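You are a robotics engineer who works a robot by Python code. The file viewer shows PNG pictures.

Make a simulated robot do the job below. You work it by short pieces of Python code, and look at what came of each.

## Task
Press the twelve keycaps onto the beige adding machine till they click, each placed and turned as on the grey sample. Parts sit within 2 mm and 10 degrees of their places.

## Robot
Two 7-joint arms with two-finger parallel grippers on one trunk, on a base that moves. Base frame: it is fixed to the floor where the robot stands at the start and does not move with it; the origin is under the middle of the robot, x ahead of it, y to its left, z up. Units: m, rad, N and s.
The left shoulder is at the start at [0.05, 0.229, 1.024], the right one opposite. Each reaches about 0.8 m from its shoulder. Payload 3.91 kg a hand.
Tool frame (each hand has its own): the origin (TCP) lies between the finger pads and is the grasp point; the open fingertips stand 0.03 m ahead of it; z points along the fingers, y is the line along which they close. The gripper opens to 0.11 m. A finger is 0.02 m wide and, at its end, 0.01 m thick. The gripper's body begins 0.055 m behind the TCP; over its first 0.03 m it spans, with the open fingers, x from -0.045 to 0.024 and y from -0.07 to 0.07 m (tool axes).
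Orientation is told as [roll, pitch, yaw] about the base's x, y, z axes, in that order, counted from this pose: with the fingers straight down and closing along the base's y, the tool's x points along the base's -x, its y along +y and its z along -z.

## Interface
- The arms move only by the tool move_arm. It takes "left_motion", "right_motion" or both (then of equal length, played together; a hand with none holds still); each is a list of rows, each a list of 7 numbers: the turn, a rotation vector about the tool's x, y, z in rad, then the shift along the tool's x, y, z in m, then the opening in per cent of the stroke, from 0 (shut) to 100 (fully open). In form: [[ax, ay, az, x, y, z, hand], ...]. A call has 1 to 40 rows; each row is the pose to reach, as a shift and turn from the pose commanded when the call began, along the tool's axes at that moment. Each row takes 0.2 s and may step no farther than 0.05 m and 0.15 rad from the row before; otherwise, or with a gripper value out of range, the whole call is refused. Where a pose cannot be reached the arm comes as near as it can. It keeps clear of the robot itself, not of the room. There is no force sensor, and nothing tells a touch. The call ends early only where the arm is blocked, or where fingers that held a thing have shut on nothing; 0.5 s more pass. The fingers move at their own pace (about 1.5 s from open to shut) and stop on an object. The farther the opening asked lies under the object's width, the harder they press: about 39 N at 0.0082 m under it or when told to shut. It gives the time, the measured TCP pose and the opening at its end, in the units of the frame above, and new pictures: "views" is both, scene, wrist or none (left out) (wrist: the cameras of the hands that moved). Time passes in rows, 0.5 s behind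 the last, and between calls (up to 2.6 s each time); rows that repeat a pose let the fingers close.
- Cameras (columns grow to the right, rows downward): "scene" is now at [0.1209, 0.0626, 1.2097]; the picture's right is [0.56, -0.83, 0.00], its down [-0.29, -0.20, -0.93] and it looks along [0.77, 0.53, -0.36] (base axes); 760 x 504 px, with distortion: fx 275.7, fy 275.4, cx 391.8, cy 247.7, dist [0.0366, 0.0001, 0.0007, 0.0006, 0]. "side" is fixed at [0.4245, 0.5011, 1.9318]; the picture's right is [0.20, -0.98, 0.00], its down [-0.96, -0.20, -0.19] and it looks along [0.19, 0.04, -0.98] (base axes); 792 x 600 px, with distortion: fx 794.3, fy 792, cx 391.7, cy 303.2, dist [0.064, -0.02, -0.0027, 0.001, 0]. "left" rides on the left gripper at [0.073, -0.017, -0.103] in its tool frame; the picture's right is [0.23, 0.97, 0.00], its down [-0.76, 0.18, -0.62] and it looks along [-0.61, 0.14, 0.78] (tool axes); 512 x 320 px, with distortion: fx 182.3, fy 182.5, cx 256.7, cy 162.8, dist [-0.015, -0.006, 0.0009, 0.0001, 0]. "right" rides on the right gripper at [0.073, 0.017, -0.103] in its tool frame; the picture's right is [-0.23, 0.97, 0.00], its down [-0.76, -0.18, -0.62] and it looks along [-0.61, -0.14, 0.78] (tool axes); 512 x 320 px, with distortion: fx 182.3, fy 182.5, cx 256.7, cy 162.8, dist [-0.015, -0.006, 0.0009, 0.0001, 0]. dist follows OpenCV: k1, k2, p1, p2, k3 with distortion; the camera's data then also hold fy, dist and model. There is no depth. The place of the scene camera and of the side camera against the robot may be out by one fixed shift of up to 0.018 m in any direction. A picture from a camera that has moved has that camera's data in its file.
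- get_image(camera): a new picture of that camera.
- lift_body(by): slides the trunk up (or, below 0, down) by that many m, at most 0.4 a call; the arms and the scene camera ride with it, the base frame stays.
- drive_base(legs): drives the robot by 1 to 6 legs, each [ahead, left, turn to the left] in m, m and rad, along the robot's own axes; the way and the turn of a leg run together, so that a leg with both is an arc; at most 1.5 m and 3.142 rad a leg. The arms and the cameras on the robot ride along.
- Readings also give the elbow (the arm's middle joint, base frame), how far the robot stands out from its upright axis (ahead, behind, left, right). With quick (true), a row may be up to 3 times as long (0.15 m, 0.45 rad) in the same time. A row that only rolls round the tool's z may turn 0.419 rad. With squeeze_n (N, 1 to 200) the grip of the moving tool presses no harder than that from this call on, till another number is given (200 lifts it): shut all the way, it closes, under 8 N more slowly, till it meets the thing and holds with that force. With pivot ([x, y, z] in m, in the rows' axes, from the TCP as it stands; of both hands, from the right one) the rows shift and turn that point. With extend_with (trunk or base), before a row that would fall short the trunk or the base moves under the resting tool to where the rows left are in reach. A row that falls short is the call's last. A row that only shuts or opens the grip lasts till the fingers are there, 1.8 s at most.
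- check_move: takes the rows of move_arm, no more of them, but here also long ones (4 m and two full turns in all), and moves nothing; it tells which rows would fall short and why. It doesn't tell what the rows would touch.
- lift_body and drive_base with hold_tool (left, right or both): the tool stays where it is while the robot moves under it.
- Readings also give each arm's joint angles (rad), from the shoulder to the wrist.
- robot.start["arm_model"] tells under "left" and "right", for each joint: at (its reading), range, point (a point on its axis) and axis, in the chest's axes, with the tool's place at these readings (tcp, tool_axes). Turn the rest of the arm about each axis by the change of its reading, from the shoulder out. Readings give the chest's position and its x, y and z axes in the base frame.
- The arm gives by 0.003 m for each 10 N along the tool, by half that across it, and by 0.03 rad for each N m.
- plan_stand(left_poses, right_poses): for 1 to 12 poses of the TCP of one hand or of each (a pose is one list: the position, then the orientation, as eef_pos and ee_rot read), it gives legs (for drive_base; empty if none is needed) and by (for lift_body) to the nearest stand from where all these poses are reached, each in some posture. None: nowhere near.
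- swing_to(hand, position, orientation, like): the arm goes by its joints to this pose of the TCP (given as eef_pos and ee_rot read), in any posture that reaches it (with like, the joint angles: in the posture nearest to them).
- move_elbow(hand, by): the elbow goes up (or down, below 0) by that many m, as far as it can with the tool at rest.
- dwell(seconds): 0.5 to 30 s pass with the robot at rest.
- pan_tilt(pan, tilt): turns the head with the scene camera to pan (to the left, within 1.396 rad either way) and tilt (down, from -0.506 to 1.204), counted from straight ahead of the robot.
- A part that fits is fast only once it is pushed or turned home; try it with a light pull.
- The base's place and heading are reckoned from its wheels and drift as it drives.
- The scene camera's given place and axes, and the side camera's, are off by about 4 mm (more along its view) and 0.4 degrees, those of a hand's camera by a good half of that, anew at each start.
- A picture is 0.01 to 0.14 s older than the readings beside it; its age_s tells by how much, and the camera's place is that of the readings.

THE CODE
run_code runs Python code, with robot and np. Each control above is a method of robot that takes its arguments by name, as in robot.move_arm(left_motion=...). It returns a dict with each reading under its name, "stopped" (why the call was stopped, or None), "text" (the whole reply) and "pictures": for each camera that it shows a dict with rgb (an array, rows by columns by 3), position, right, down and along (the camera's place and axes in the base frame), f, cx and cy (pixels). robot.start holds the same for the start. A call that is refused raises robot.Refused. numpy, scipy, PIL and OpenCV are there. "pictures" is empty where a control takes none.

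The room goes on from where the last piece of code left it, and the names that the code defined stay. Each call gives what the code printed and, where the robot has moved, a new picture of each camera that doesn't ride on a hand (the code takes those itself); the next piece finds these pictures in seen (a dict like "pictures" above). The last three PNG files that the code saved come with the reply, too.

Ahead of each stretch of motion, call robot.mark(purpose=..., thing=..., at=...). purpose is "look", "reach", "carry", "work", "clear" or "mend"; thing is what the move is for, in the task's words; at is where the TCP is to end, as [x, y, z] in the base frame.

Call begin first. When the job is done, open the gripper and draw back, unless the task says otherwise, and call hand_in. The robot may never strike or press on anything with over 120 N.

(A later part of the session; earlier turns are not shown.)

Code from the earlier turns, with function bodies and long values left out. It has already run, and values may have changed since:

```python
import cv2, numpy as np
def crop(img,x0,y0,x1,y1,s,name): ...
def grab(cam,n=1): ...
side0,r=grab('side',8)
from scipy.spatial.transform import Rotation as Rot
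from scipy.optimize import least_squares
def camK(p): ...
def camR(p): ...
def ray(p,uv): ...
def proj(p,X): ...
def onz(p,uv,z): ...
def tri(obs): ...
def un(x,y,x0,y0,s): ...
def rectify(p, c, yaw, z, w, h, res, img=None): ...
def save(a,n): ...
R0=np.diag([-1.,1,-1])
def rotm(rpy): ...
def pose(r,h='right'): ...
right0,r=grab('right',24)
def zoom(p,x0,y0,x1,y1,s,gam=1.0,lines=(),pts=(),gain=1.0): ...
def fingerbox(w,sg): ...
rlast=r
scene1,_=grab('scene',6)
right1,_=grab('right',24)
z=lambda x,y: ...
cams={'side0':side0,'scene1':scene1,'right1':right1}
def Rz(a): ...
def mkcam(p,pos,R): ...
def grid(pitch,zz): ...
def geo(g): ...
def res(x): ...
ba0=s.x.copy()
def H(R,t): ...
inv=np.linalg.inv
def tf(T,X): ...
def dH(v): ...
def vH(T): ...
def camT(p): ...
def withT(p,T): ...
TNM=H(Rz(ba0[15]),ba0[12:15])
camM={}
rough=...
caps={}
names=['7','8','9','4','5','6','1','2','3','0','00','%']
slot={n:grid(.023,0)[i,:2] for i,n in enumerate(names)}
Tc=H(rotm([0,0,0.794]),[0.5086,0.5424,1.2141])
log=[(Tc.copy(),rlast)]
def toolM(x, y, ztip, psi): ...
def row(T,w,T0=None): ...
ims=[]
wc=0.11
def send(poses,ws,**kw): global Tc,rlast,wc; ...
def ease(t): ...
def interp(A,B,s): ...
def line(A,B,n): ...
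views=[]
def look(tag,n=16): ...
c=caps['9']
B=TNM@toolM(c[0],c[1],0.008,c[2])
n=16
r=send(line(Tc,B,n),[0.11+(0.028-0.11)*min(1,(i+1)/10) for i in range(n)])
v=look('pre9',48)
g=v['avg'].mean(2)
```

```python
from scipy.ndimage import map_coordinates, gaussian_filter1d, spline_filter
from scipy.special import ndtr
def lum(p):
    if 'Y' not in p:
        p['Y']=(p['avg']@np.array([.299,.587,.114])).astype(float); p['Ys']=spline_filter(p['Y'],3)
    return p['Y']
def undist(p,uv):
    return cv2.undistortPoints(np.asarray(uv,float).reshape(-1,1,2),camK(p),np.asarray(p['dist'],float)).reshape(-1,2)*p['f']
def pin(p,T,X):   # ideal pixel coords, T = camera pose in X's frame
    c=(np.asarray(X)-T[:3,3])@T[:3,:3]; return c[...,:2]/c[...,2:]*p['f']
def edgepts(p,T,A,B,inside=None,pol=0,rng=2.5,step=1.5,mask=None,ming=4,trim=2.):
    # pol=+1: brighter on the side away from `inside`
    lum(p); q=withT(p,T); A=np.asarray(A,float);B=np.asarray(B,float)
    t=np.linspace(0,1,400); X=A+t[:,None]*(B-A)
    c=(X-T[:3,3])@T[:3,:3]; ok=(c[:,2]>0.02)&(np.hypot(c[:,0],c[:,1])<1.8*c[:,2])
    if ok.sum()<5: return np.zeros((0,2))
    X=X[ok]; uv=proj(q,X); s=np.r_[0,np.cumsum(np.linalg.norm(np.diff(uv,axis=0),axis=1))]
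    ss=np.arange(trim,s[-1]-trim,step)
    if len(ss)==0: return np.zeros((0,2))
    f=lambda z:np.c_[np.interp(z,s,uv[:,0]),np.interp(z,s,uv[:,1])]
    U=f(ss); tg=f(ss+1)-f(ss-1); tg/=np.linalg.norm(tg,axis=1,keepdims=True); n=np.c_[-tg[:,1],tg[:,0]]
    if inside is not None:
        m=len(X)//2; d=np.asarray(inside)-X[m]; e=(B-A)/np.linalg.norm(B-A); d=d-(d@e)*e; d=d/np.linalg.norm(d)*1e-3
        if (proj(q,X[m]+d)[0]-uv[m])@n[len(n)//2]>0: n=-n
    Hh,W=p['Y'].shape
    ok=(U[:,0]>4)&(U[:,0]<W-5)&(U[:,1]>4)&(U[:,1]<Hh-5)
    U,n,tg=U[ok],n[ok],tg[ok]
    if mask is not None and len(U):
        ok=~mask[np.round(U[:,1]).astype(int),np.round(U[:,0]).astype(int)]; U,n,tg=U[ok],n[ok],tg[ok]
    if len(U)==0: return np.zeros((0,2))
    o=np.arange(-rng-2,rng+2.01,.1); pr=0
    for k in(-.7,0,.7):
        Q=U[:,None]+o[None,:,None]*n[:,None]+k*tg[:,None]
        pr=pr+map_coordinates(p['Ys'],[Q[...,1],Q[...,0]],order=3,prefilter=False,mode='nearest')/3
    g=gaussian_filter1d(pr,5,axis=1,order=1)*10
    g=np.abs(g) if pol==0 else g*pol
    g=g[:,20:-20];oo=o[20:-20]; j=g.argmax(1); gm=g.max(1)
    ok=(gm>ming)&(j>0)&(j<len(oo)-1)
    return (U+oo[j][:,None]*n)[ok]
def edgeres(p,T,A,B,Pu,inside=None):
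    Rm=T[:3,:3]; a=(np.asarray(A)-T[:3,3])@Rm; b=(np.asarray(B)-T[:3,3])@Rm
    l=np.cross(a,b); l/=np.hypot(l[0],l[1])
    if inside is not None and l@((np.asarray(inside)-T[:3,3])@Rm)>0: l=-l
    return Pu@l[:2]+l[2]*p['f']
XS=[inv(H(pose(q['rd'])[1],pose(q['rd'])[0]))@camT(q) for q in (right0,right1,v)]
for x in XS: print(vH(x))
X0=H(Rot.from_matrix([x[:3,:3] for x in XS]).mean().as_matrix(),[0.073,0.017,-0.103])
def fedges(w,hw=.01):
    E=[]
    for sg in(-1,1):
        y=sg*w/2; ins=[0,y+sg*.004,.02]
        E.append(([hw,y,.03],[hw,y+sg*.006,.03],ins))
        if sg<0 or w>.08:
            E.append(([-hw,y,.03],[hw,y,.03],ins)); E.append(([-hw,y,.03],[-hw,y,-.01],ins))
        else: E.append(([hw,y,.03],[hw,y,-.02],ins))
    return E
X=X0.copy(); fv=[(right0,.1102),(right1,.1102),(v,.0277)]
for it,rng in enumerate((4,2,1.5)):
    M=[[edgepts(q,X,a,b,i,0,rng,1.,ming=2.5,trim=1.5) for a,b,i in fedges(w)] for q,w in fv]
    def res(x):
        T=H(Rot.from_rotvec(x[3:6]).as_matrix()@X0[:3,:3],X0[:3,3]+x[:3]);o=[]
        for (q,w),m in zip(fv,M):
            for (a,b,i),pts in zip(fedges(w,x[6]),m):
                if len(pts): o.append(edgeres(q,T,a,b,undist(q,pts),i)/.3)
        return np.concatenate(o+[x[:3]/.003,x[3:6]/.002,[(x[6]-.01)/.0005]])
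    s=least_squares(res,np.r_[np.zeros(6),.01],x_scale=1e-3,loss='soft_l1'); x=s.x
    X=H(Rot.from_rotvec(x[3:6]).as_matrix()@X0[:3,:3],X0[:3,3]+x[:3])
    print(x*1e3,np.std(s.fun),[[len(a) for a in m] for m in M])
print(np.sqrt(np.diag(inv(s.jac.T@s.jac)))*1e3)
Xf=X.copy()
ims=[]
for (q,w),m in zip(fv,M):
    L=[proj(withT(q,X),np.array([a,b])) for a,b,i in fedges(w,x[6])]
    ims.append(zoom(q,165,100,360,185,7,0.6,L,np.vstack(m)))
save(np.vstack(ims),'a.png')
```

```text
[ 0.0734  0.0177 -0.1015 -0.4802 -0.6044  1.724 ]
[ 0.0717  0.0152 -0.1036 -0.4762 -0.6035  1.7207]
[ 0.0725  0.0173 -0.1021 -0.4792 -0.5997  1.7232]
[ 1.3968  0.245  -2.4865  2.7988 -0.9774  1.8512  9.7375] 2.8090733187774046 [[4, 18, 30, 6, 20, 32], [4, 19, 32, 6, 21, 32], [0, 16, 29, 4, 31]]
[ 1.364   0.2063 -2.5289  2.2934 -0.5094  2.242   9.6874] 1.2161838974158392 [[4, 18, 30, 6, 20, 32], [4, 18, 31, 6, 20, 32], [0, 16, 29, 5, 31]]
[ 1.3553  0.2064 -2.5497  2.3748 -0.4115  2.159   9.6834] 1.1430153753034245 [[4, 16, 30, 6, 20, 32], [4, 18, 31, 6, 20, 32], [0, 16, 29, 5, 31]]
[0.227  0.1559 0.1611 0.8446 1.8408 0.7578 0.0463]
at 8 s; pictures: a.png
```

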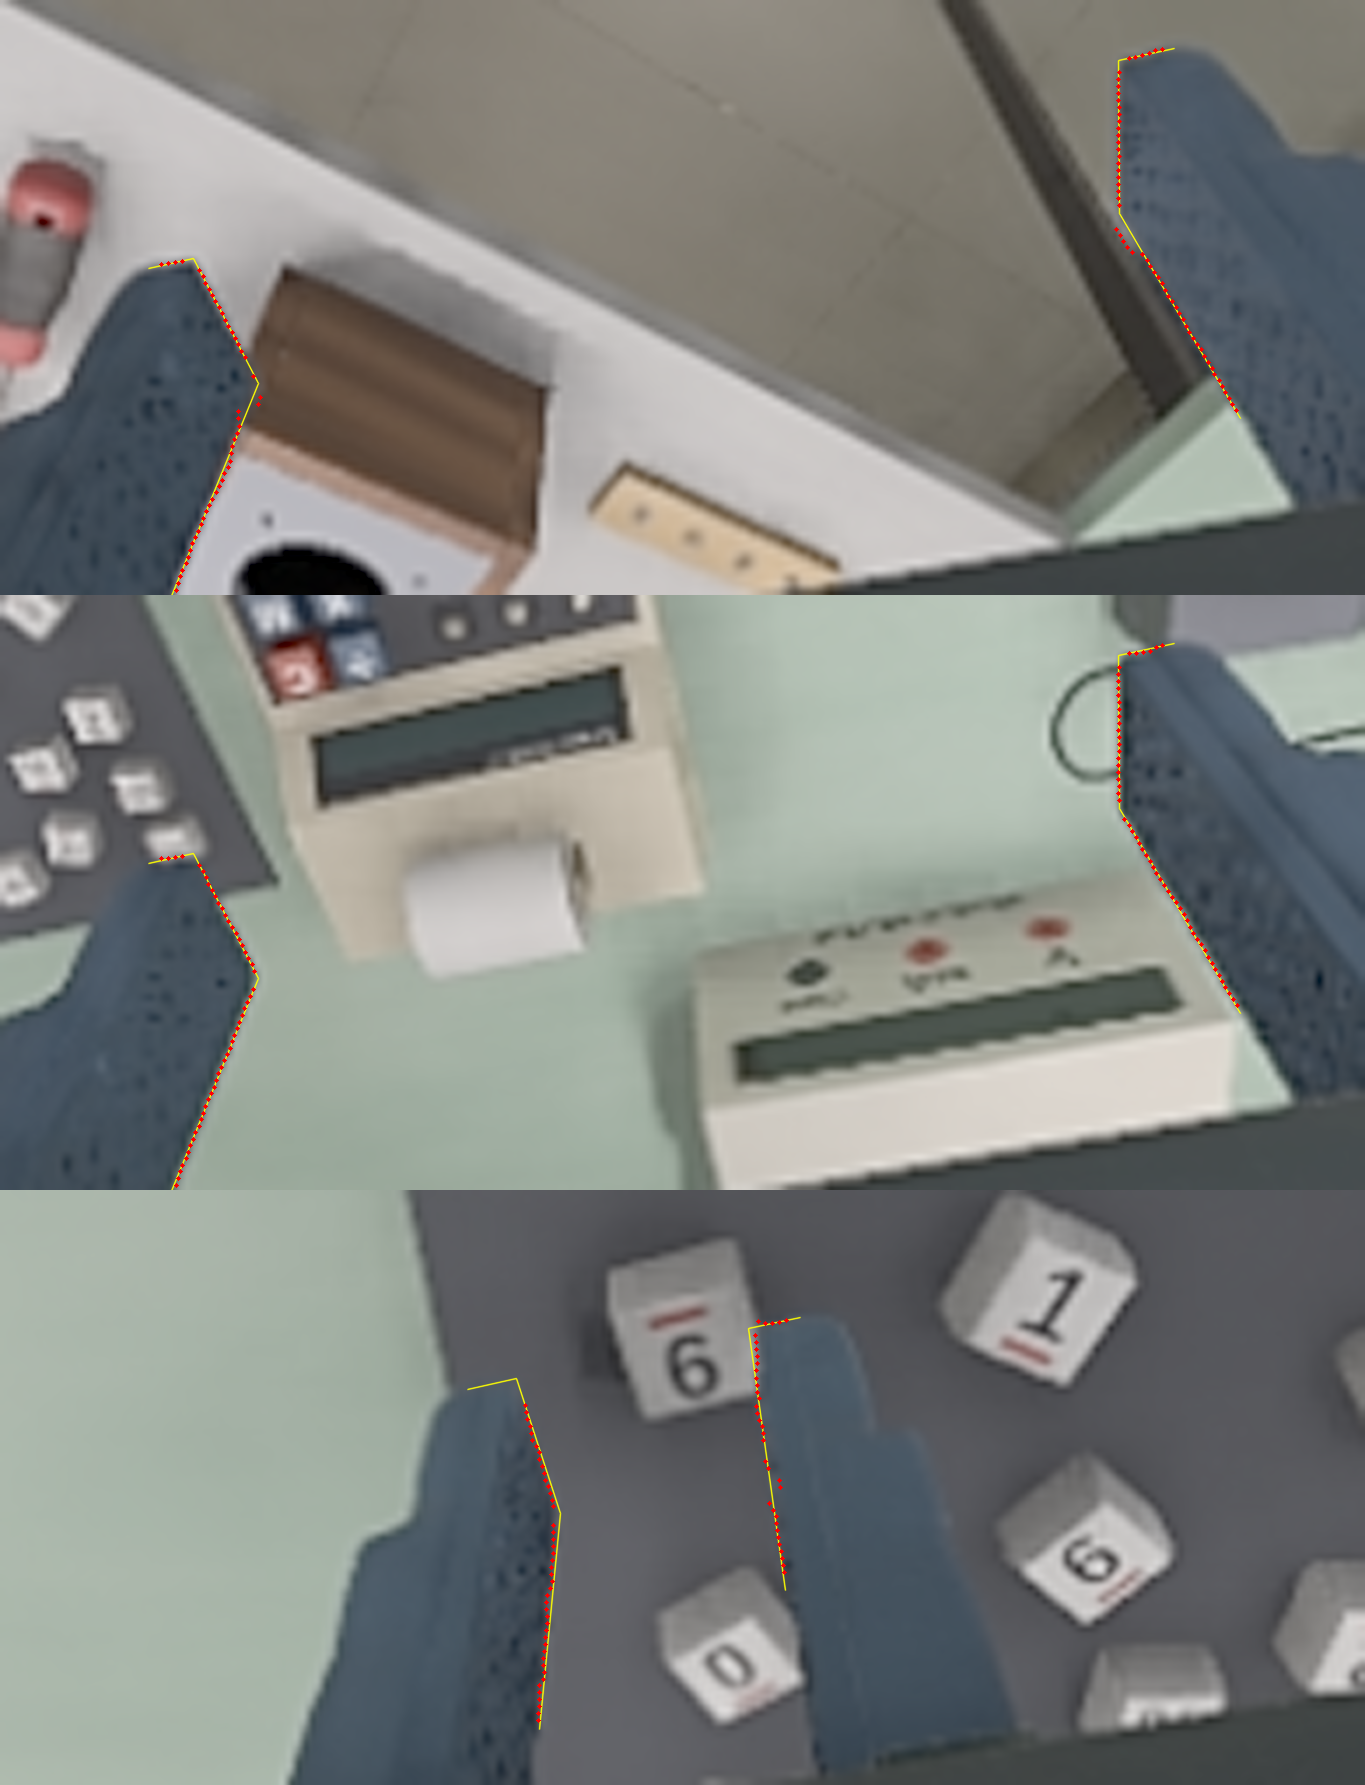

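```python
for it,rng in enumerate((1.5,1.5)):
    M=[[edgepts(q,X,a,b,i,0,rng,1.,ming=2.5,trim=1.5) for a,b,i in fedges(w+(x[7] if len(x)>7 else 0))] for q,w in fv]
    def res(x):
        T=H(Rot.from_rotvec(x[3:6]).as_matrix()@X0[:3,:3],X0[:3,3]+x[:3]);o=[]
        for (q,w),m in zip(fv,M):
            for (a,b,i),pts in zip(fedges(w+x[7],x[6]),m):
                if len(pts): o.append(edgeres(q,T,a,b,undist(q,pts),i)/.3)
        return np.concatenate(o+[x[:3]/.003,x[3:6]/.002,[(x[6]-.01)/.0005,x[7]/.001]])
    s=least_squares(res,np.r_[np.zeros(6),.01,0],x_scale=1e-3,loss='soft_l1'); x=s.x
    X=H(Rot.from_rotvec(x[3:6]).as_matrix()@X0[:3,:3],X0[:3,3]+x[:3])
    print(x*1e3,np.std(s.fun))
Xf=X.copy()

# ---------- soft renderer for ringed square solids ----------
SQ=np.array([[-1,-1],[1,-1],[1,1],[-1,1.]])
def solid(rings):
    V=np.vstack([np.c_[SQ*h,np.full(4,zz)] for h,zz in rings]); n=len(rings)
    F=[[4*(n-1)+i for i in range(4)]]+[[4*k+i,4*k+(i+1)%4,4*k+4+(i+1)%4,4*k+4+i] for k in range(n-1) for i in range(4)]
    return V,np.array(F)
def cover(Q,P,sig):
    # Q: F x 4 x 2 quads ; returns N x F coverage, zero for back faces
    E=np.roll(Q,-1,1)-Q; ar=(Q[:,:,0]*np.roll(Q,-1,1)[:,:,1]-Q[:,:,1]*np.roll(Q,-1,1)[:,:,0]).sum(1)
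    out=np.zeros((len(P),len(Q))); vis=ar<0
    if not vis.any(): return out
    E=E[vis];Qv=Q[vis]
    n=np.stack([E[...,1],-E[...,0]],-1); n/=np.linalg.norm(n,axis=-1,keepdims=True)+1e-12
    d=(P@n.reshape(-1,2).T-(n*Qv).sum(-1).reshape(-1)).reshape(len(P),-1,4)
    ph=ndtr(d/sig)
    out[:,vis]=np.clip(ph[...,0]+ph[...,2]-1,0,1)*np.clip(ph[...,1]+ph[...,3]-1,0,1)
    return out
def hullmask(p,T,X,dil,m=None):
    if m is None: m=np.zeros(p['rgb'].shape[:2],bool)
    c=(X-T[:3,3])@T[:3,:3]
    if (c[:,2]<0.01).any() or (np.hypot(c[:,0],c[:,1])>2.0*c[:,2]).any(): return m
    uv=proj(withT(p,T),X); h=cv2.convexHull(uv.astype(np.float32))[:,0].astype(float)
    x0,y0=np.maximum(np.floor(h.min(0)-abs(dil)-1),0).astype(int); x1,y1=np.minimum(np.ceil(h.max(0)+abs(dil)+2),m.shape[::-1]).astype(int)
    if x1<=x0 or y1<=y0 or len(h)<3: return m
    gx,gy=np.meshgrid(np.arange(x0,x1),np.arange(y0,y1)); P=np.stack([gx,gy],-1)[:,:,None,:]-h
    e=np.roll(h,-1,0)-h; t=np.clip((P*e).sum(-1)/((e*e).sum(-1)+1e-12),0,1)
    d=np.linalg.norm(P-t[...,None]*e,axis=-1).min(-1); cr=e[:,0]*P[...,1]-e[:,1]*P[...,0]
    ins=(cr>=0).all(-1)|(cr<=0).all(-1)
    m[y0:y1,x0:x1]|=np.where(ins,-d,d)<=dil
    return m
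def handmask(p,dil=2.0):
    m=np.zeros((320,512),np.uint8)
    cv2.fillPoly(m,[np.array([(60,320),(100,245),(116,215),(124,200),(390,162),(408,160),(424,172),(440,205),(480,250),(500,320)])],1)
    m=m>0; w=p['w']+.0006
    for sg in(-1,1):
        for z0,z1,t in((.03,.009,.0105),(.0115,-.035,.016),(-.033,-.05,.019)):
            B=np.array([[a,sg*(w/2+b),c] for a in(-.01,.01) for b in(0,t) for c in(z0,z1)])
            hullmask(p,Xf,B,dil,m)
    return m
G=dict(xl=-.0405,xr=.0995,yf=-.049,yb=.049,mx=.2272,my=.0409,mw=.175,mh=.19,ma=0.,mz=-.0265,
       hb=.009,ht=.008,z1=.007,ch=.012,by=-.0057,bw=.004,bh=.0007,pitch=.023,sh=.0025,st=.0013,sz1=.007,sz=.009,hh=.006,hz=.002)
def capV(G):
    V,F=solid([(G['hb'],0),(G['hb'],G['z1']),(G['ht'],G['ch'])])
    V=np.vstack([V,np.c_[SQ*[G['bw'],G['bh']]+[0,G['by']],np.full(4,G['ch'])]])
    return V,np.vstack([F,[12,13,14,15]])
def glyphV(G,name):
    w=.0062 if name in('00','%') else .004
    return np.array([[-w,-.0038,G['ch']],[w,-.0038,G['ch']],[w,.0062,G['ch']],[-w,.0062,G['ch']]])
def mkpatch(p,m):
    lum(p); m=m.copy(); m[:2]=m[-2:]=False; m[:,:2]=m[:,-2:]=False
    yy,xx=np.nonzero(m)
    if len(xx)<12: return None
    P=undist(p,np.c_[xx,yy]); c=(P-P.mean(0))/10
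    return dict(P=P,I=p['Y'][yy,xx],xy=(xx,yy),c=c)
def cappatch(p,T,Tcap,name,block):
    V,F=capV(G); m=hullmask(p,T,tf(Tcap,V),2.5); full=m.sum()
    m&=~block
    if full==0 or m.sum()<0.45*full: return None
    m&=~hullmask(p,T,tf(Tcap,glyphV(G,name)),0.6)
    return mkpatch(p,m)
def patchres(p,T,V,F,pt,sig,ret=False,pairs=()):
    C=cover(pin(p,T,V)[F],pt['P'],sig)
    nb=C.shape[1]-(1 if len(V)==16 and len(F)==10 else 0)
    bg=1-C[:,:nb].sum(1,keepdims=True)
    A=np.hstack([C,bg,bg*pt['c']]); mu=pt['I'].mean(); N=A.T@A+1e-2*np.eye(A.shape[1])
    for i,j,lam in pairs: N[i,i]+=lam;N[j,j]+=lam;N[i,j]-=lam;N[j,i]-=lam
    k=np.linalg.solve(N,A.T@(pt['I']-mu)); m=A@k+mu
    if ret: return m
    return (m-pt['I'])/(0.25*pt['I'].std()+1)
CP=[(1+i,5+i,.5) for i in range(4)]+[(1+i,1+(i+1)%4,.1) for i in range(4)]
def lines(G):
    pl=np.array([[G['xl'],G['yb'],0],[G['xr'],G['yb'],0],[G['xr'],G['yf'],0],[G['xl'],G['yf'],0]])
    mt=np.c_[SQ*[G['mw']/2,G['mh']/2],np.zeros(4)]@Rz(G['ma']).T+[G['mx'],G['my'],G['mz']]
    return [(Q[i],Q[(i+1)%4],Q.mean(0)) for Q in(pl,mt) for i in range(4)]
def capT(c,zz): return H(Rz(c[2]),[c[0],c[1],zz])
fk=[np.array([xx,(1.5-r_)*.023,0]) for xx in(.057,.080) for r_ in range(4)]
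keyV=solid([(.0095,0),(.0095,.017)])[0]
def stemV(G): return solid([(G['sh'],G['hz']),(G['sh'],G['sz1']),(G['st'],G['sz'])])
def wire(p,T,V,F):
    uv=proj(withT(p,T),V); L=[]
    for f in F:
        q=uv[f]
        if (q[:,0]*np.roll(q[:,1],-1)-q[:,1]*np.roll(q[:,0],-1)).sum()<0 and np.abs(q).max()<2000: L.append(np.vstack([q,q[:1]]))
    return L
def seg(p,T,a,b):
    X=a+np.linspace(0,1,20)[:,None]*(b-a); c=(X-T[:3,3])@T[:3,:3]; ok=(c[:,2]>.02)&(np.hypot(c[:,0],c[:,1])<1.8*c[:,2])
    return proj(withT(p,T),X[ok]) if ok.sum()>1 else np.zeros((2,2))
def overlay(p,T,onmat):
    L=[seg(p,T,a,b) for a,b,i in lines(G)]
    V,F=capV(G)
    for k in onmat: L+=wire(p,T,tf(capT(caps[k],G['mz']),V),F)
    V,F=stemV(G)
    for g in grid(G['pitch'],0): L+=wire(p,T,V+g,F)
    return L
for q,k,sg in((side0,'side0',.55),(scene1,'scene1',.7),(right1,'right1',.55)):
    q['T']=camT(camM[k]); q['sig']=sg; q['onmat']=list(names); q['bare']=list(names); q['tag']=k
v['T']=inv(TNM)@v['Tc']@Xf; v['sig']=.55; v['onmat']=list(names); v['bare']=list(names)
save(zoom(v,200,50,512,200,5,0.8,overlay(v,v['T'],names)),'a.png')
save(zoom(scene1,325,210,560,310,6,0.8,overlay(scene1,scene1['T'],names)),'b.png')
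```

```text
[ 1.7846  0.7439 -3.37    4.3975 -0.3677  3.9828  9.7524  0.6814] 1.0261961321375894
[ 1.8038  0.7595 -3.364   4.467  -0.44    4.0052  9.7512  0.6991] 1.0467210793805364
at 8 s; pictures: a.png, b.png
```

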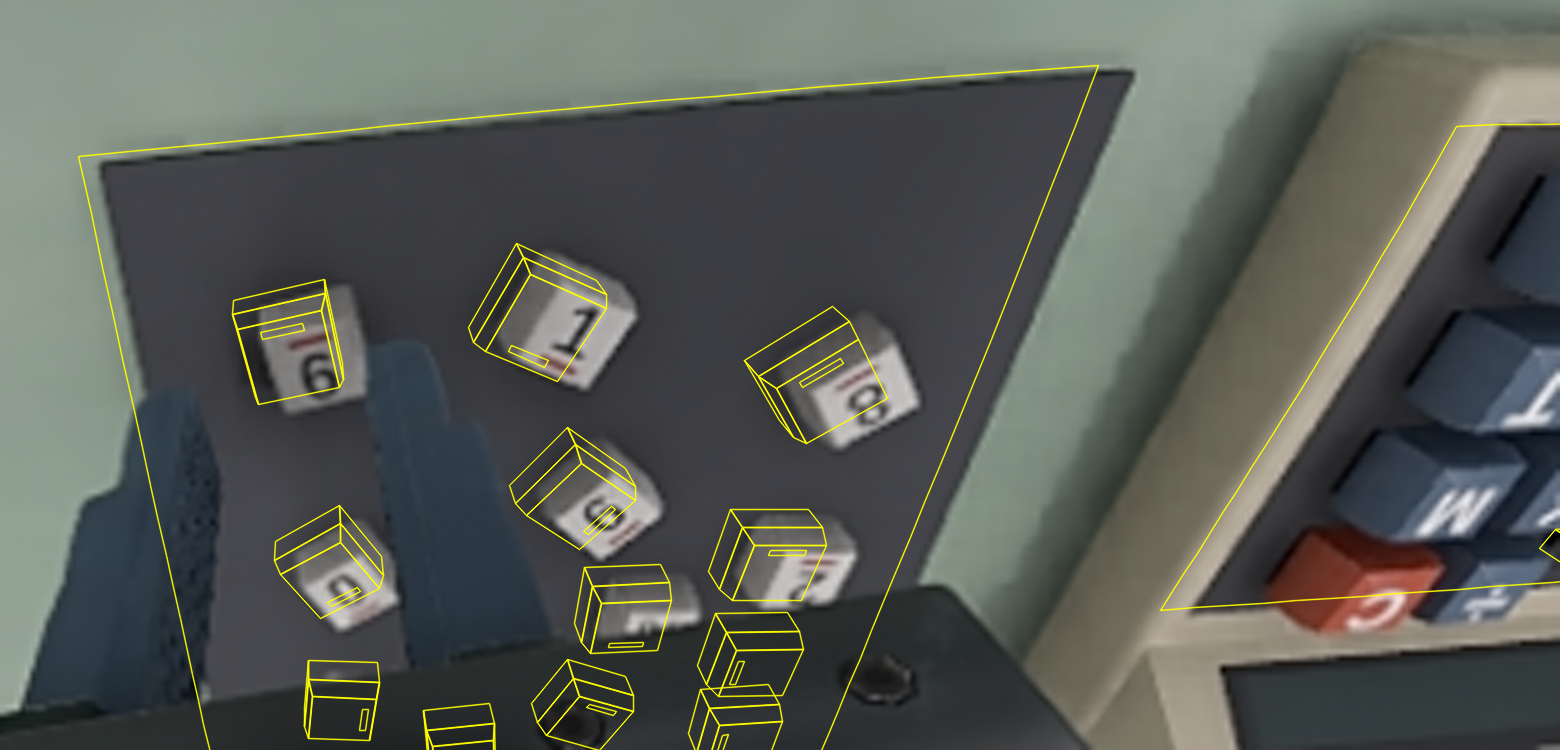

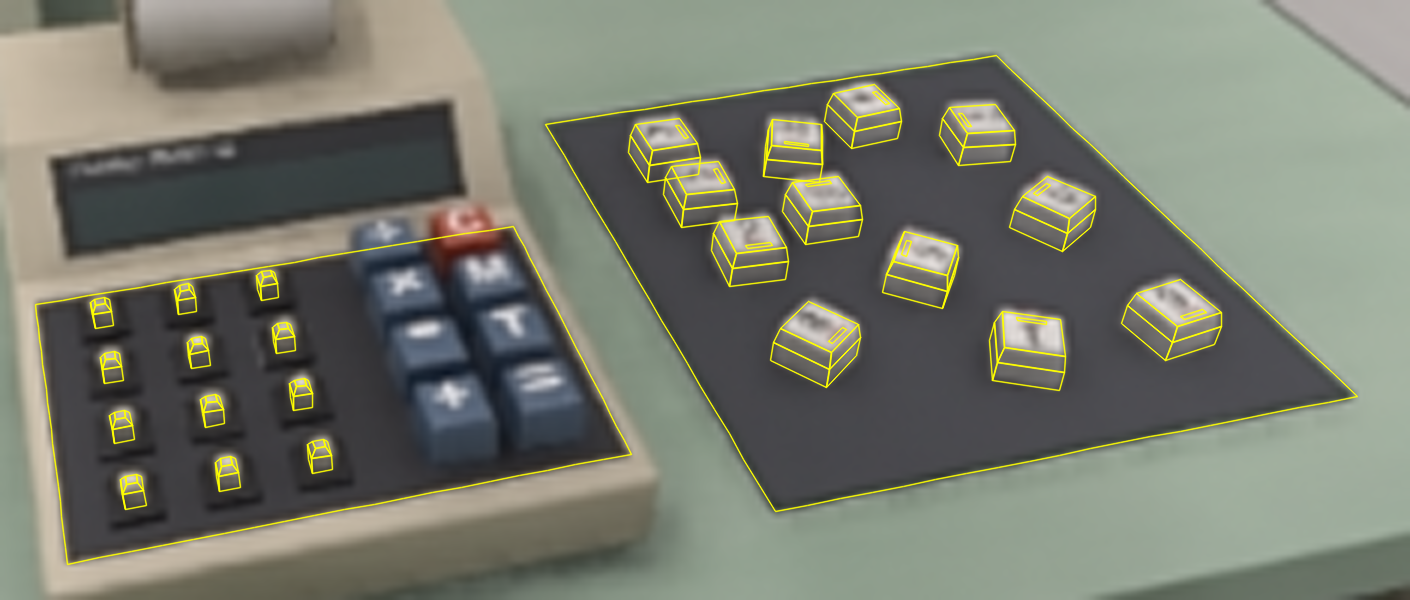

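```python
import time
def solve(P,blocks,free,iters=8,verbose=False,cov=False):
    # P: dict name-> float | vector | 4x4 ; blocks: (deps, fn(P), robust)
    def dim(k):
        a=np.asarray(P[k]); return 6 if a.shape==(4,4) else a.size
    def plus(a,d):
        a=np.asarray(a)
        if a.shape==(4,4): return H(cv2.Rodrigues(np.asarray(d[3:],float))[0]@a[:3,:3],a[:3,3]+d[:3])
        return float(a+d[0]) if a.shape==() else a+d
    off={};n=0
    for k in free: off[k]=n;n+=dim(k)
    def cost(P):
        c=0
        for d,f,rb in blocks:
            r=f(P); c+=np.log1p(r*r).sum() if rb else (r*r).sum()
        return c
    lam=1e-4;c0=cost(P)
    for it in range(iters):
        A=np.zeros((n,n));b=np.zeros(n)
        for deps,f,rb in blocks:
            ds=[k for k in deps if k in off]
            if not ds: continue
            r=f(P);J=[];ix=[]
            for k in ds:
                a=P[k];m=dim(k)
                for j in range(m):
                    d=np.zeros(m);d[j]=1e-6;P[k]=plus(a,d);J.append((f(P)-r)/1e-6);ix.append(off[k]+j)
                P[k]=a
            J=np.array(J).T;w=1/(1+r*r) if rb else np.ones(len(r))
            A[np.ix_(ix,ix)]+=J.T@(J*w[:,None]);b[ix]-=J.T@(w*r)
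        ok=False
        for t in range(6):
            dx=np.linalg.solve(A+lam*np.diag(np.diag(A))+1e-3*np.eye(n),b)
            Q=dict(P)
            for k in free: Q[k]=plus(P[k],dx[off[k]:off[k]+dim(k)])
            c=cost(Q)
            if c<c0: ok=True;lam=max(lam/30,1e-9);break
            lam=max(lam*30,1e-5)
        if not ok: break
        P.update(Q);dc=c0-c;c0=c
        if verbose: print(it,round(c,1))
        if dc<0.02: break
    sd=np.sqrt(np.diag(inv(A+1e-3*np.eye(n))))
    return c0,{k:sd[off[k]:off[k]+dim(k)] for k in free}
GL=['xl','xr','yf','yb','mx','my','mw','mh','ma','mz']; GC=['hb','ht','z1','ch','by','bw','bh']; GS=['pitch','sh','st','sz1','sz','hz']
G['seat']=.004
def dpose(A,B): return np.r_[A[:3,3]-B[:3,3],cv2.Rodrigues(A[:3,:3]@B[:3,:3].T)[0].ravel() if False else Rot.from_matrix(A[:3,:3]@B[:3,:3].T).as_rotvec()]
def box(x0,x1,y0,y1,z0,z1): return np.array([[a,b,c] for a in(x0,x1) for b in(y0,y1) for c in(z0,z1)])
SP=[(1+i,5+i,.1) for i in range(4)]+[(1+i,1+(i+1)%4,.3) for i in range(4)]+[(5+i,5+(i+1)%4,.3) for i in range(4)]+[(0,5+i,.05) for i in range(4)]
def viewblocks(p,key,rng,usecaps=True,usestems=True):
    T=p['T'];B=[];hand='w' in p; bk='bias_h' if hand else 'bias_'+p['tag'][:4]
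    base=handmask(p) if hand else np.zeros(p['rgb'].shape[:2],bool)
    if 'extra' in p: base=base|p['extra']
    V,F=capV(G)
    if p.get('held') is not None: base=base|hullmask(p,Xf,tf(p['held'],V),3)
    cm={k:hullmask(p,T,tf(capT(caps[k],G['mz']),V),1.5) for k in p['onmat']}
    sm={k:hullmask(p,T,solid([(.009,.002),(.009,.0175)])[0]+np.r_[slot[k],0],1.5) for k in names if k not in p['bare']}
    allm=base.copy()
    for m in list(cm.values())+list(sm.values()): allm|=m
    for g in fk: hullmask(p,T,keyV+g,1.0,allm)
    em=allm.copy()
    for k in p['bare']: hullmask(p,T,solid([(.004,0),(.003,.01)])[0]+np.r_[slot[k],0],0.5,em)
    em=cv2.dilate(em.astype(np.uint8),np.ones((3,3)))>0
    mm=em.copy(); pm=em.copy()
    for y0 in np.arange(-.055,.15,.02): hullmask(p,T,box(.095,.106,y0,y0+.02,-.026,0 if y0<.04 else .028),2,mm)
    p['pts']=[]
    for j,(a,b,i) in enumerate(lines(G)):
        pts=edgepts(p,T,a,b,i,1,rng,2.,mask=pm if j<4 else mm,ming=8,trim=3)
        if len(pts)<4: continue
        Pu=undist(p,pts);p['pts'].append(pts)
        def f(P,j=j,Pu=Pu):
            a,b,i=lines(P)[j]; return (edgeres(p,P[key],a,b,Pu,i)-P[bk])/.3
        B.append(([key,bk]+(GL[:4] if j<4 else GL[4:]),f,True))
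    if usecaps:
        for k in p['onmat']:
            blk=base.copy()
            for k2,m in cm.items():
                if k2!=k: blk|=m
            if T[0,3]<0.1:
                blk|=(mm&~em)
                for g in fk: hullmask(p,T,keyV+g,1.0,blk)
            pt=cappatch(p,T,capT(caps[k],G['mz']),k,blk)
            if pt is None: continue
            def f(P,k=k,pt=pt):
                V,F=capV(P); return patchres(p,P[key],tf(capT(P['c'+k],P['mz']),V),F,pt,p['sig'],pairs=CP)
            B.append(([key,'c'+k,'mz']+GC,f,True))
    if usestems:
        for k in p['bare']:
            m=hullmask(p,T,stemV(G)[0]+np.r_[slot[k],0],2.)
            if m.sum()==0 or (m&allm).sum()>.15*m.sum() or m[:3].any() or m[:,:3].any() or m[:,-3:].any(): continue
            pt=mkpatch(p,m&~allm)
            if pt is None: continue
            def f(P,k=k,pt=pt):
                V,F=stemV(P); return patchres(p,P[key],V+np.r_[slot[k]/.023*P['pitch'],0],F,pt,p['sig'],pairs=SP)
            B.append(([key]+GS,f,True))
    return B
G.update(bias_h=0.,bias_side=0.,bias_scen=0.)
def prior(k,val,sd): return ([k],lambda P:np.atleast_1d((P[k]-val)/sd),False)
def mkP(vs):
    P=dict(G)
    for k in names: P['c'+k]=caps[k].copy()
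    for i,q in enumerate(vs): P['T%d'%i]=q['T'].copy()
    return P
def putP(P,vs):
    for k in G: G[k]=P[k]
    for k in names: caps[k]=P['c'+k]
    for i,q in enumerate(vs): q['T']=P['T%d'%i]
# start of the close view from four corners
Ls=lines(G); Xc=np.array([Ls[5][0],Ls[4][0],Ls[2][0],Ls[1][0]]); uvc=np.array([un(a,b,200,50,5) for a,b in[(101,163),(1135,71),(1497,127),(1188,613)]])
P={'T':v['T']}; T0=v['T'].copy()
solve(P,[(['T'],lambda P:(proj(withT(v,P['T']),Xc)-uvc).ravel(),False),(['T'],lambda P:dpose(P['T'],T0)/.01,False)],['T']); v['T']=P['T']
vs=[side0,scene1,right1,v]; G0=dict(G)
t=time.time()
for rng in(2.5,1.5):
    P=mkP(vs);B=[]
    for i,q in enumerate(vs): B+=viewblocks(q,'T%d'%i,rng)
    B+=[prior(k,G0[k],.001) for k in GC+GS[1:]]+[prior(k,0,.2) for k in('bias_h','bias_side','bias_scen')]
    c,sd=solve(P,B,['T%d'%i for i in range(4)]+['c'+k for k in names]+GL+GC+GS[1:]+['bias_h','bias_side','bias_scen'],iters=10)
    putP(P,vs); print(c,time.time()-t)
print({k:(round(G[k]*1e3,2),round(float(sd[k][0])*1e3,2)) for k in G if k in sd})
for k in names: print(k,caps[k][:2]*1e3,np.degrees(caps[k][2]),sd['c'+k]*1e3)
for q in(right1,v):
    Tt=q['T']@inv(Xf); print(q['tag'],'tool in M',Tt[:3,3],'vs cmd',dpose(Tt,inv(TNM)@q['Tc'])*1e3)
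print(sd['T3']*1e3)
save(zoom(v,200,50,512,200,5,0.8,overlay(v,v['T'],names),np.vstack(v['pts'])),'a.png')
```

```text
3117.6895279623404 8.93248963356018
3171.4487131479286 14.148083209991455
{'xl': (-40.71, 0.1), 'xr': (99.05, 0.14), 'yf': (-49.33, 0.1), 'yb': (49.29, 0.13), 'mx': (226.57, 0.26), 'my': (41.0, 0.19), 'mw': (175.31, 0.28), 'mh': (189.83, 0.26), 'ma': (0.38, 0.72), 'mz': (-26.06, 0.11), 'hb': (8.68, 0.02), 'ht': (7.84, 0.01), 'z1': (7.88, 0.18), 'ch': (12.64, 0.06), 'by': (-5.41, 0.03), 'bw': (3.92, 0.05), 'bh': (0.49, 0.07), 'sh': (2.49, 0.04), 'st': (2.16, 0.04), 'sz1': (7.54, 0.3), 'sz': (8.73, 0.14), 'hz': (2.32, 0.24), 'bias_h': (-42.25, 44.14), 'bias_side': (17.65, 55.76), 'bias_scen': (120.68, 41.58)}
7 [274.8395  83.4861] -100.5536932007306 [0.3049 0.22   8.4798]
8 [175.6491  -1.8298] 33.02808845046968 [0.1887 0.1398 4.1003]
9 [279.1437 -17.838 ] 10.149117220919969 [0.3117 0.1844 4.4057]
4 [243.5324 103.7217] 93.95772851482499 [0.2728 0.2182 8.9062]
5 [171.6916  75.535 ] 82.54313280087302 [0.1931 0.167  8.2523]
6 [221.116   21.9459] -134.90866328729032 [0.2404 0.1639 5.0663]
1 [232.3606 -19.2895] 152.14583392360544 [0.2555 0.1609 4.3375]
2 [174.6545  43.62  ] -7.307246824263133 [0.1902 0.1504 6.8172]
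3 [169.908  102.2565] 89.56999551210531 [0.1972 0.1862 9.1482]
0 [275.3815  37.4354] -150.14862773566026 [0.3021 0.1979 5.8611]
00 [211.4217  90.934 ] -20.948492717180915 [0.2332 0.193  7.402 ]
% [205.3961  57.8534] 175.09018165776322 [0.2236 0.1709 7.36  ]
right1 tool in M [-0.0615 -0.0386  0.3393] vs cmd [ 3.2847  1.5486 -2.6352  2.6758  9.0741  5.1885]
pre9 tool in M [ 0.2849 -0.0173  0.0333] vs cmd [ 4.4493  0.3302 -4.7246  3.075  13.706   2.0478]
[0.3903 0.2601 0.2522 0.955  1.0238 0.8376]
at 8 s; pictures: a.png
```

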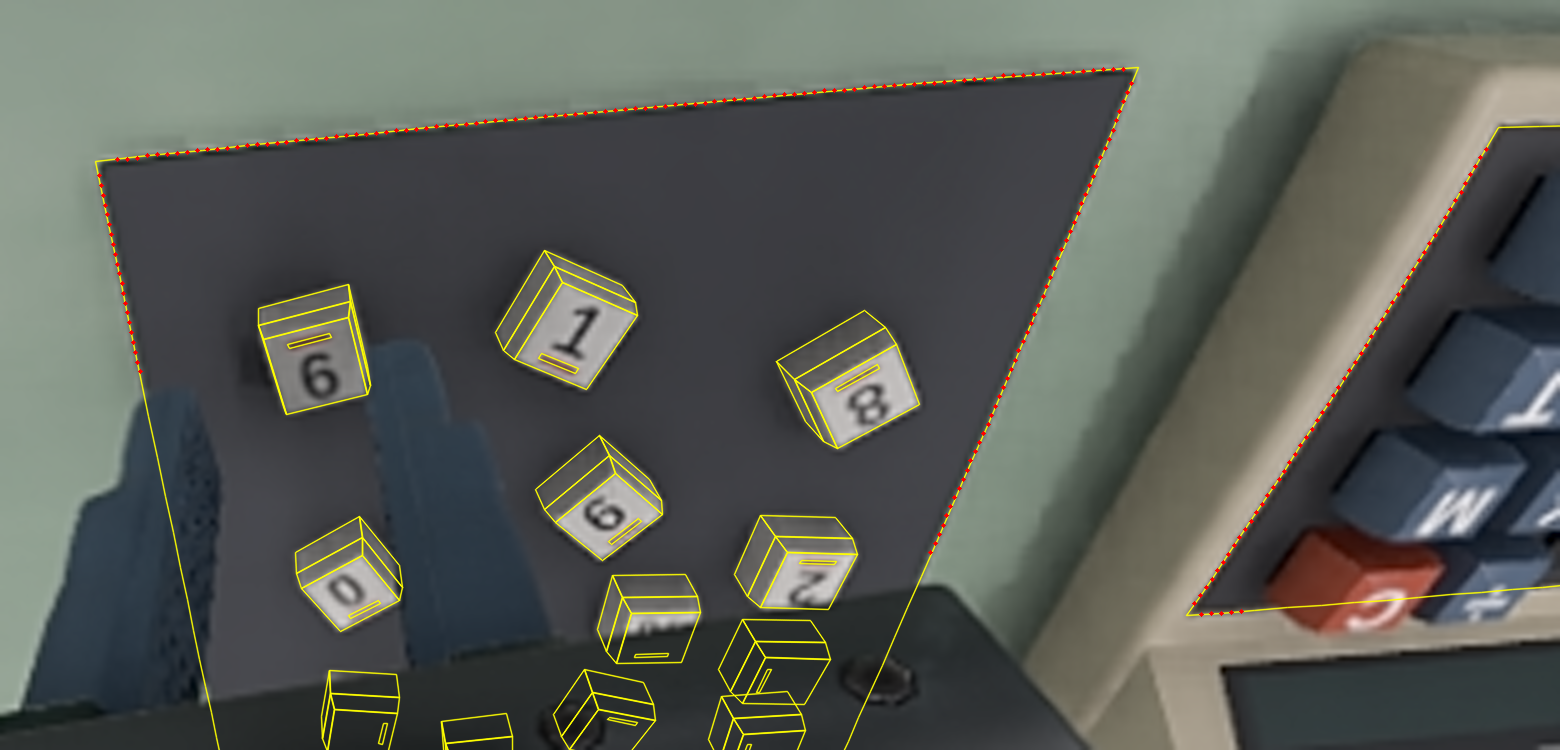

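```python
zs=lambda x,y:un(x,y,0,250,8); zd=lambda x,y:un(x,y,80,345,5)
h=G['ht']
pts=[(scene1,slot['%']+[h,-h],zs(285,462)),(scene1,slot['%']+[h,h],zs(430,445)),(scene1,slot['%']+[-h,h],zs(480,378)),(scene1,slot['9']+[h,-h],zs(815,381)),(scene1,slot['9']+[h,h],zs(937,367)),(scene1,slot['9']+[-h,h],zs(978,312)),(scene1,slot['7']+[-h,h],zs(1122,142)),(scene1,slot['0']+[-h,-h],zs(560,200)),
(side0,slot['7'],zd(393,335)),(side0,slot['9'],zd(472,495)),(side0,slot['0'],zd(148,473)),(side0,slot['%'],zd(229,634))]
pp=[(scene1,[G['xr'],G['yb']],zs(765,783)),(side0,[G['xr'],G['yb']],zd(676,720)),(side0,[G['xl'],G['yb']],zd(430,252)),(side0,[G['xl'],G['yf']],zd(89,441)),(side0,[G['xr'],G['yf']],zd(331,920))]
def res(x):
    return np.concatenate([proj(withT(p,p['T']),tf(capT(x,x[3]),np.r_[a,0]))[0]-uv for p,a,uv in pts]+[proj(withT(p,p['T']),tf(capT(x,x[4]),np.r_[a,0]))[0]-uv for p,a,uv in pp])
s=least_squares(res,[-.35,0,-1.6,.016,0],x_scale=1e-3); print(s.x,s.fun.std()); samp=s.x
V,F=capV(G); L=[]
for k in names: L+=wire(scene1,scene1['T'],tf(capT(samp,samp[3]-G['ch']),V+np.r_[slot[k],0]),F[:1] if k not in '%369' else F)
for g in fk: L+=wire(scene1,scene1['T'],tf(capT(samp,samp[3]-G['ch']),V+g),F[:1])
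save(zoom(scene1,0,250,170,380,8,0.7,L),'a.png')

tipc=tf(inv(Xf),[0,0,.03]); Xfing=Xf.copy()
TBM=TNM.copy()
def calib(vs,show=True):
    global Xf,TNM,TBM
    P=dict(X=Xf.copy(),N=TNM.copy(),B=TBM.copy());B=[]
    d=tipc/np.linalg.norm(tipc)
    def ftip(P):
        e=tf(inv(P['X']),[0,0,.03])-tipc; a=e@d
        return np.r_[(e-a*d)/.0003,a/.0006,dpose(P['X'],X0)/[.003,.003,.003,.005,.005,.005]]
    B.append((['X'],ftip,False)); B.append((['B'],lambda P:P['B'][2,:2]/.0005,False))
    for q in vs:
        B.append((['X','N'],lambda P,q=q:dpose(q['T']@inv(P['X']),inv(P['N'])@q['Tc'])/[.0006,.0006,.0006,.003,.003,.003],False))
        pp_,R=pose(q['rd'])
        B.append((['X','B'],lambda P,q=q,Tm=H(R,pp_):dpose(q['T']@inv(P['X']),inv(P['B'])@Tm)/[.001,.001,.001,.002,.002,.002],False))
        B.append((['X','B'],lambda P,q=q,Tm=camT(q)@inv(X0):dpose(q['T']@inv(P['X']),inv(P['B'])@Tm)/[.001,.001,.001,.002,.002,.002],False))
    solve(P,B,['X','N','B']); Xf,TNM,TBM=P['X'],P['N'],P['B']
    print('X-X0',dpose(Xf,X0)*1e3,'tip shift',(tf(Xf,tipc)-[0,0,.03])*1e3); print('N',vH(TNM),'B',vH(TBM))
    if show:
        for q in vs:
            Tt=q['T']@inv(Xf);pp_,R=pose(q['rd'])
            print('%-8s'%q['tag'],'cmd',np.round(dpose(Tt,inv(TNM)@q['Tc'])*1e3,1),'read',np.round(dpose(Tt,inv(TBM)@H(R,pp_))*1e3,1),'cam',np.round(dpose(Tt,inv(TBM)@camT(q)@inv(X0))*1e3,1))
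calib(views)
print('tip in M',tf(v['T']@inv(Xf),[0,0,.03]))
```

```text
[-0.3616  0.0601 -1.6271  0.0147 -0.0006] 0.7826644246545258
X-X0 [ 2.2251 -1.0021 -3.249  -4.4373 -2.7854 -3.3987] tip shift [-0.0237  0.0076  0.0891]
N [ 0.5794  0.5269  0.8755 -0.0016 -0.0017 -0.7717] B [ 0.5805  0.5265  0.8753  0.     -0.0001 -0.7753]
right1   cmd [-0.9  0.   0.7 -0.5 -1.9  1.9] read [ 1.   0.7  0.9 -0.6 -2.9 -0.7] cam [-1.  -0.5  0.3  0.3 -0.5 -1.9]
pre9     cmd [ 0.9 -0.  -0.7  1.1  2.5 -1.2] read [-0.3  0.1 -1.1 -0.8  3.   1.7] cam [ 0.3 -0.2 -0.1  0.6  1.   1.2]
tip in M [ 0.2845 -0.0172  0.0034]
at 8 s; pictures: a.png
```

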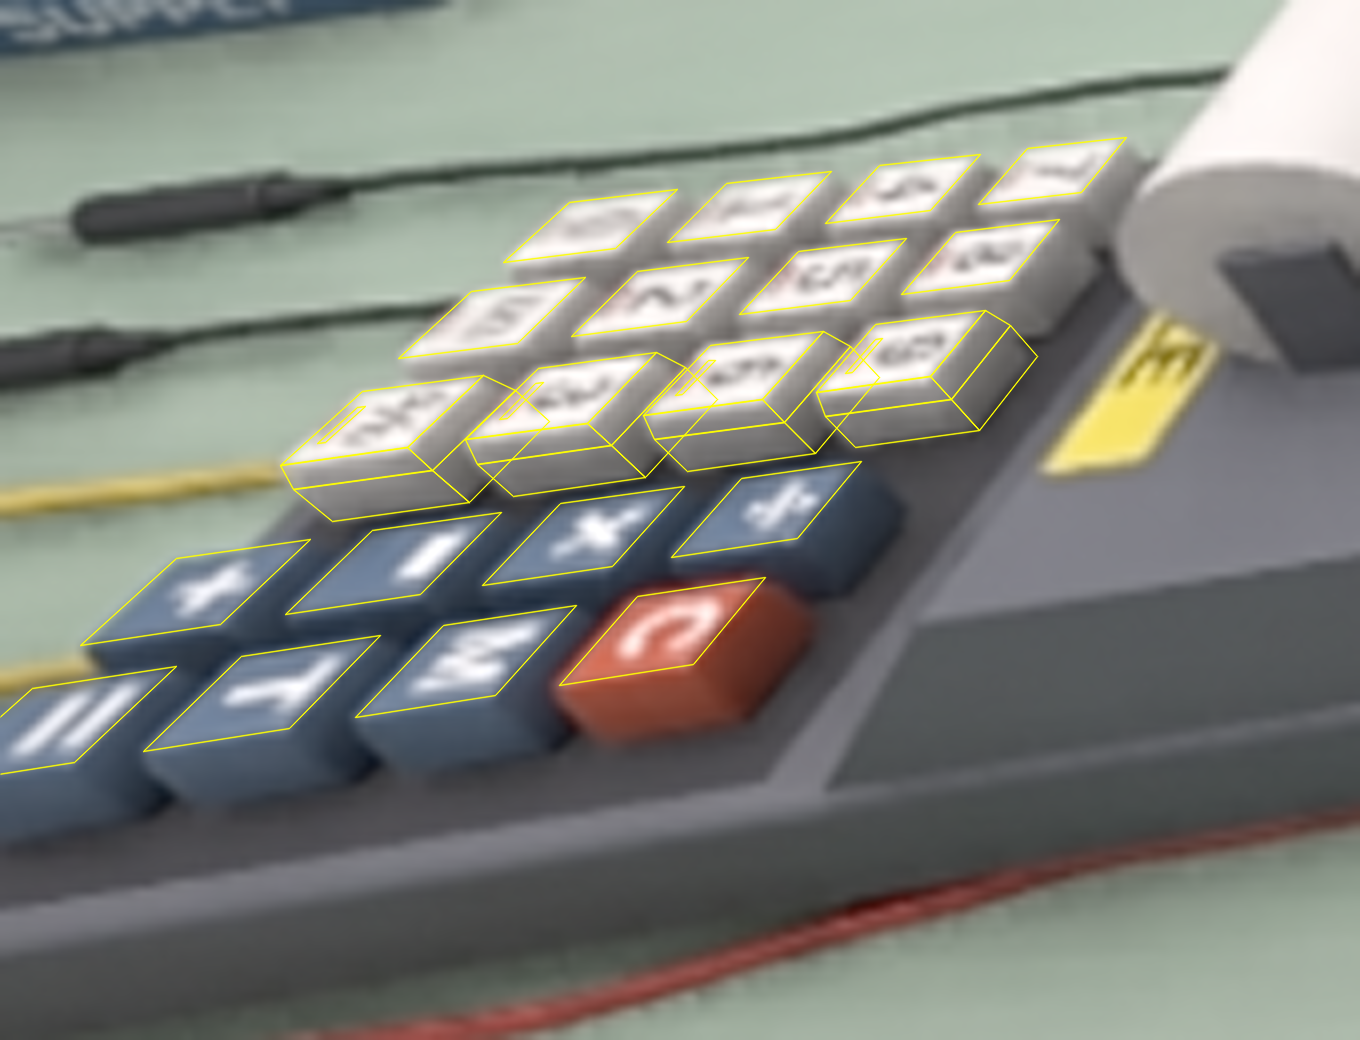

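```python
z1_=lambda x,y:un(x,y,315,185,6); zb=lambda x,y:un(x,y,310,185,5)
for a,b in(((556,229),(612,231)),((494,134),(487,45)),((576,355),(675,337))): print(tri([(withT(scene1,scene1['T']),z1_(*a)),(withT(side0,side0['T']),zb(*b))]))
def toolnow(q): return q['T']@inv(Xf)
def cmdfor(TM,q=None):
    # command that should bring the tool to TM, with the position and heading error seen in view q taken out
    if q is None: return TNM@TM
    Tn=inv(TNM)@q['Tc'];Tt=toolnow(q); tip=[0,0,.03]
    e=tf(Tt,tip)-tf(Tn,tip); a=dpose(Tt,Tn)[5]
    R=Rz(-a)@TM[:3,:3]
    return TNM@H(R,tf(TM,tip)-e-R@tip)
def at(T): return [round(float(a),4) for a in T[:3,3]]
def descend(A,B,n,lead=0.5):
    out=[]
    for i in range(n):
        t=(i+1)/n; T=interp(A,B,ease(min(1,t/lead))); T[2,3]=A[2,3]+(B[2,3]-A[2,3])*ease(t); out.append(T)
    return out
c=caps['9']; d=.0055
B=cmdfor(toolM(c[0],c[1],G['mz']+G['ch']-d,c[2]),v)
robot.mark(purpose="reach",thing="keycap 9",at=at(B))
r=send(descend(Tc,B,5)+[B],[.028]*5+[0],squeeze_n=25)
v=look('grip9',24)
save(zoom(v,215,100,300,170,14,0.7),'a.png')
sc,_=grab('scene',3); save(zoom(sc,480,220,570,290,12,0.7),'b.png')
```

```text
(array([0.1024, 0.0845, 0.0285]), [array([-0.89,  0.13]), array([ 1.14, -0.46])])
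(array([0.1016, 0.1463, 0.0284]), [array([ 0.01, -0.  ]), array([-0.01,  0.  ])])
(array([0.1033, 0.0563, 0.0015]), [array([ 0.37, -0.06]), array([-0.46,  0.19])])
rows 6 t 9.8 stopped None err [-0.3 -1.3 -0.8  4.6  2.9 -3.5] w 0.0176 q [2.152, 1.075, -2.131, 1.838, -1.321, 1.466, -2.648]
at 10 s; pictures: scene, side, a.png, b.png
```

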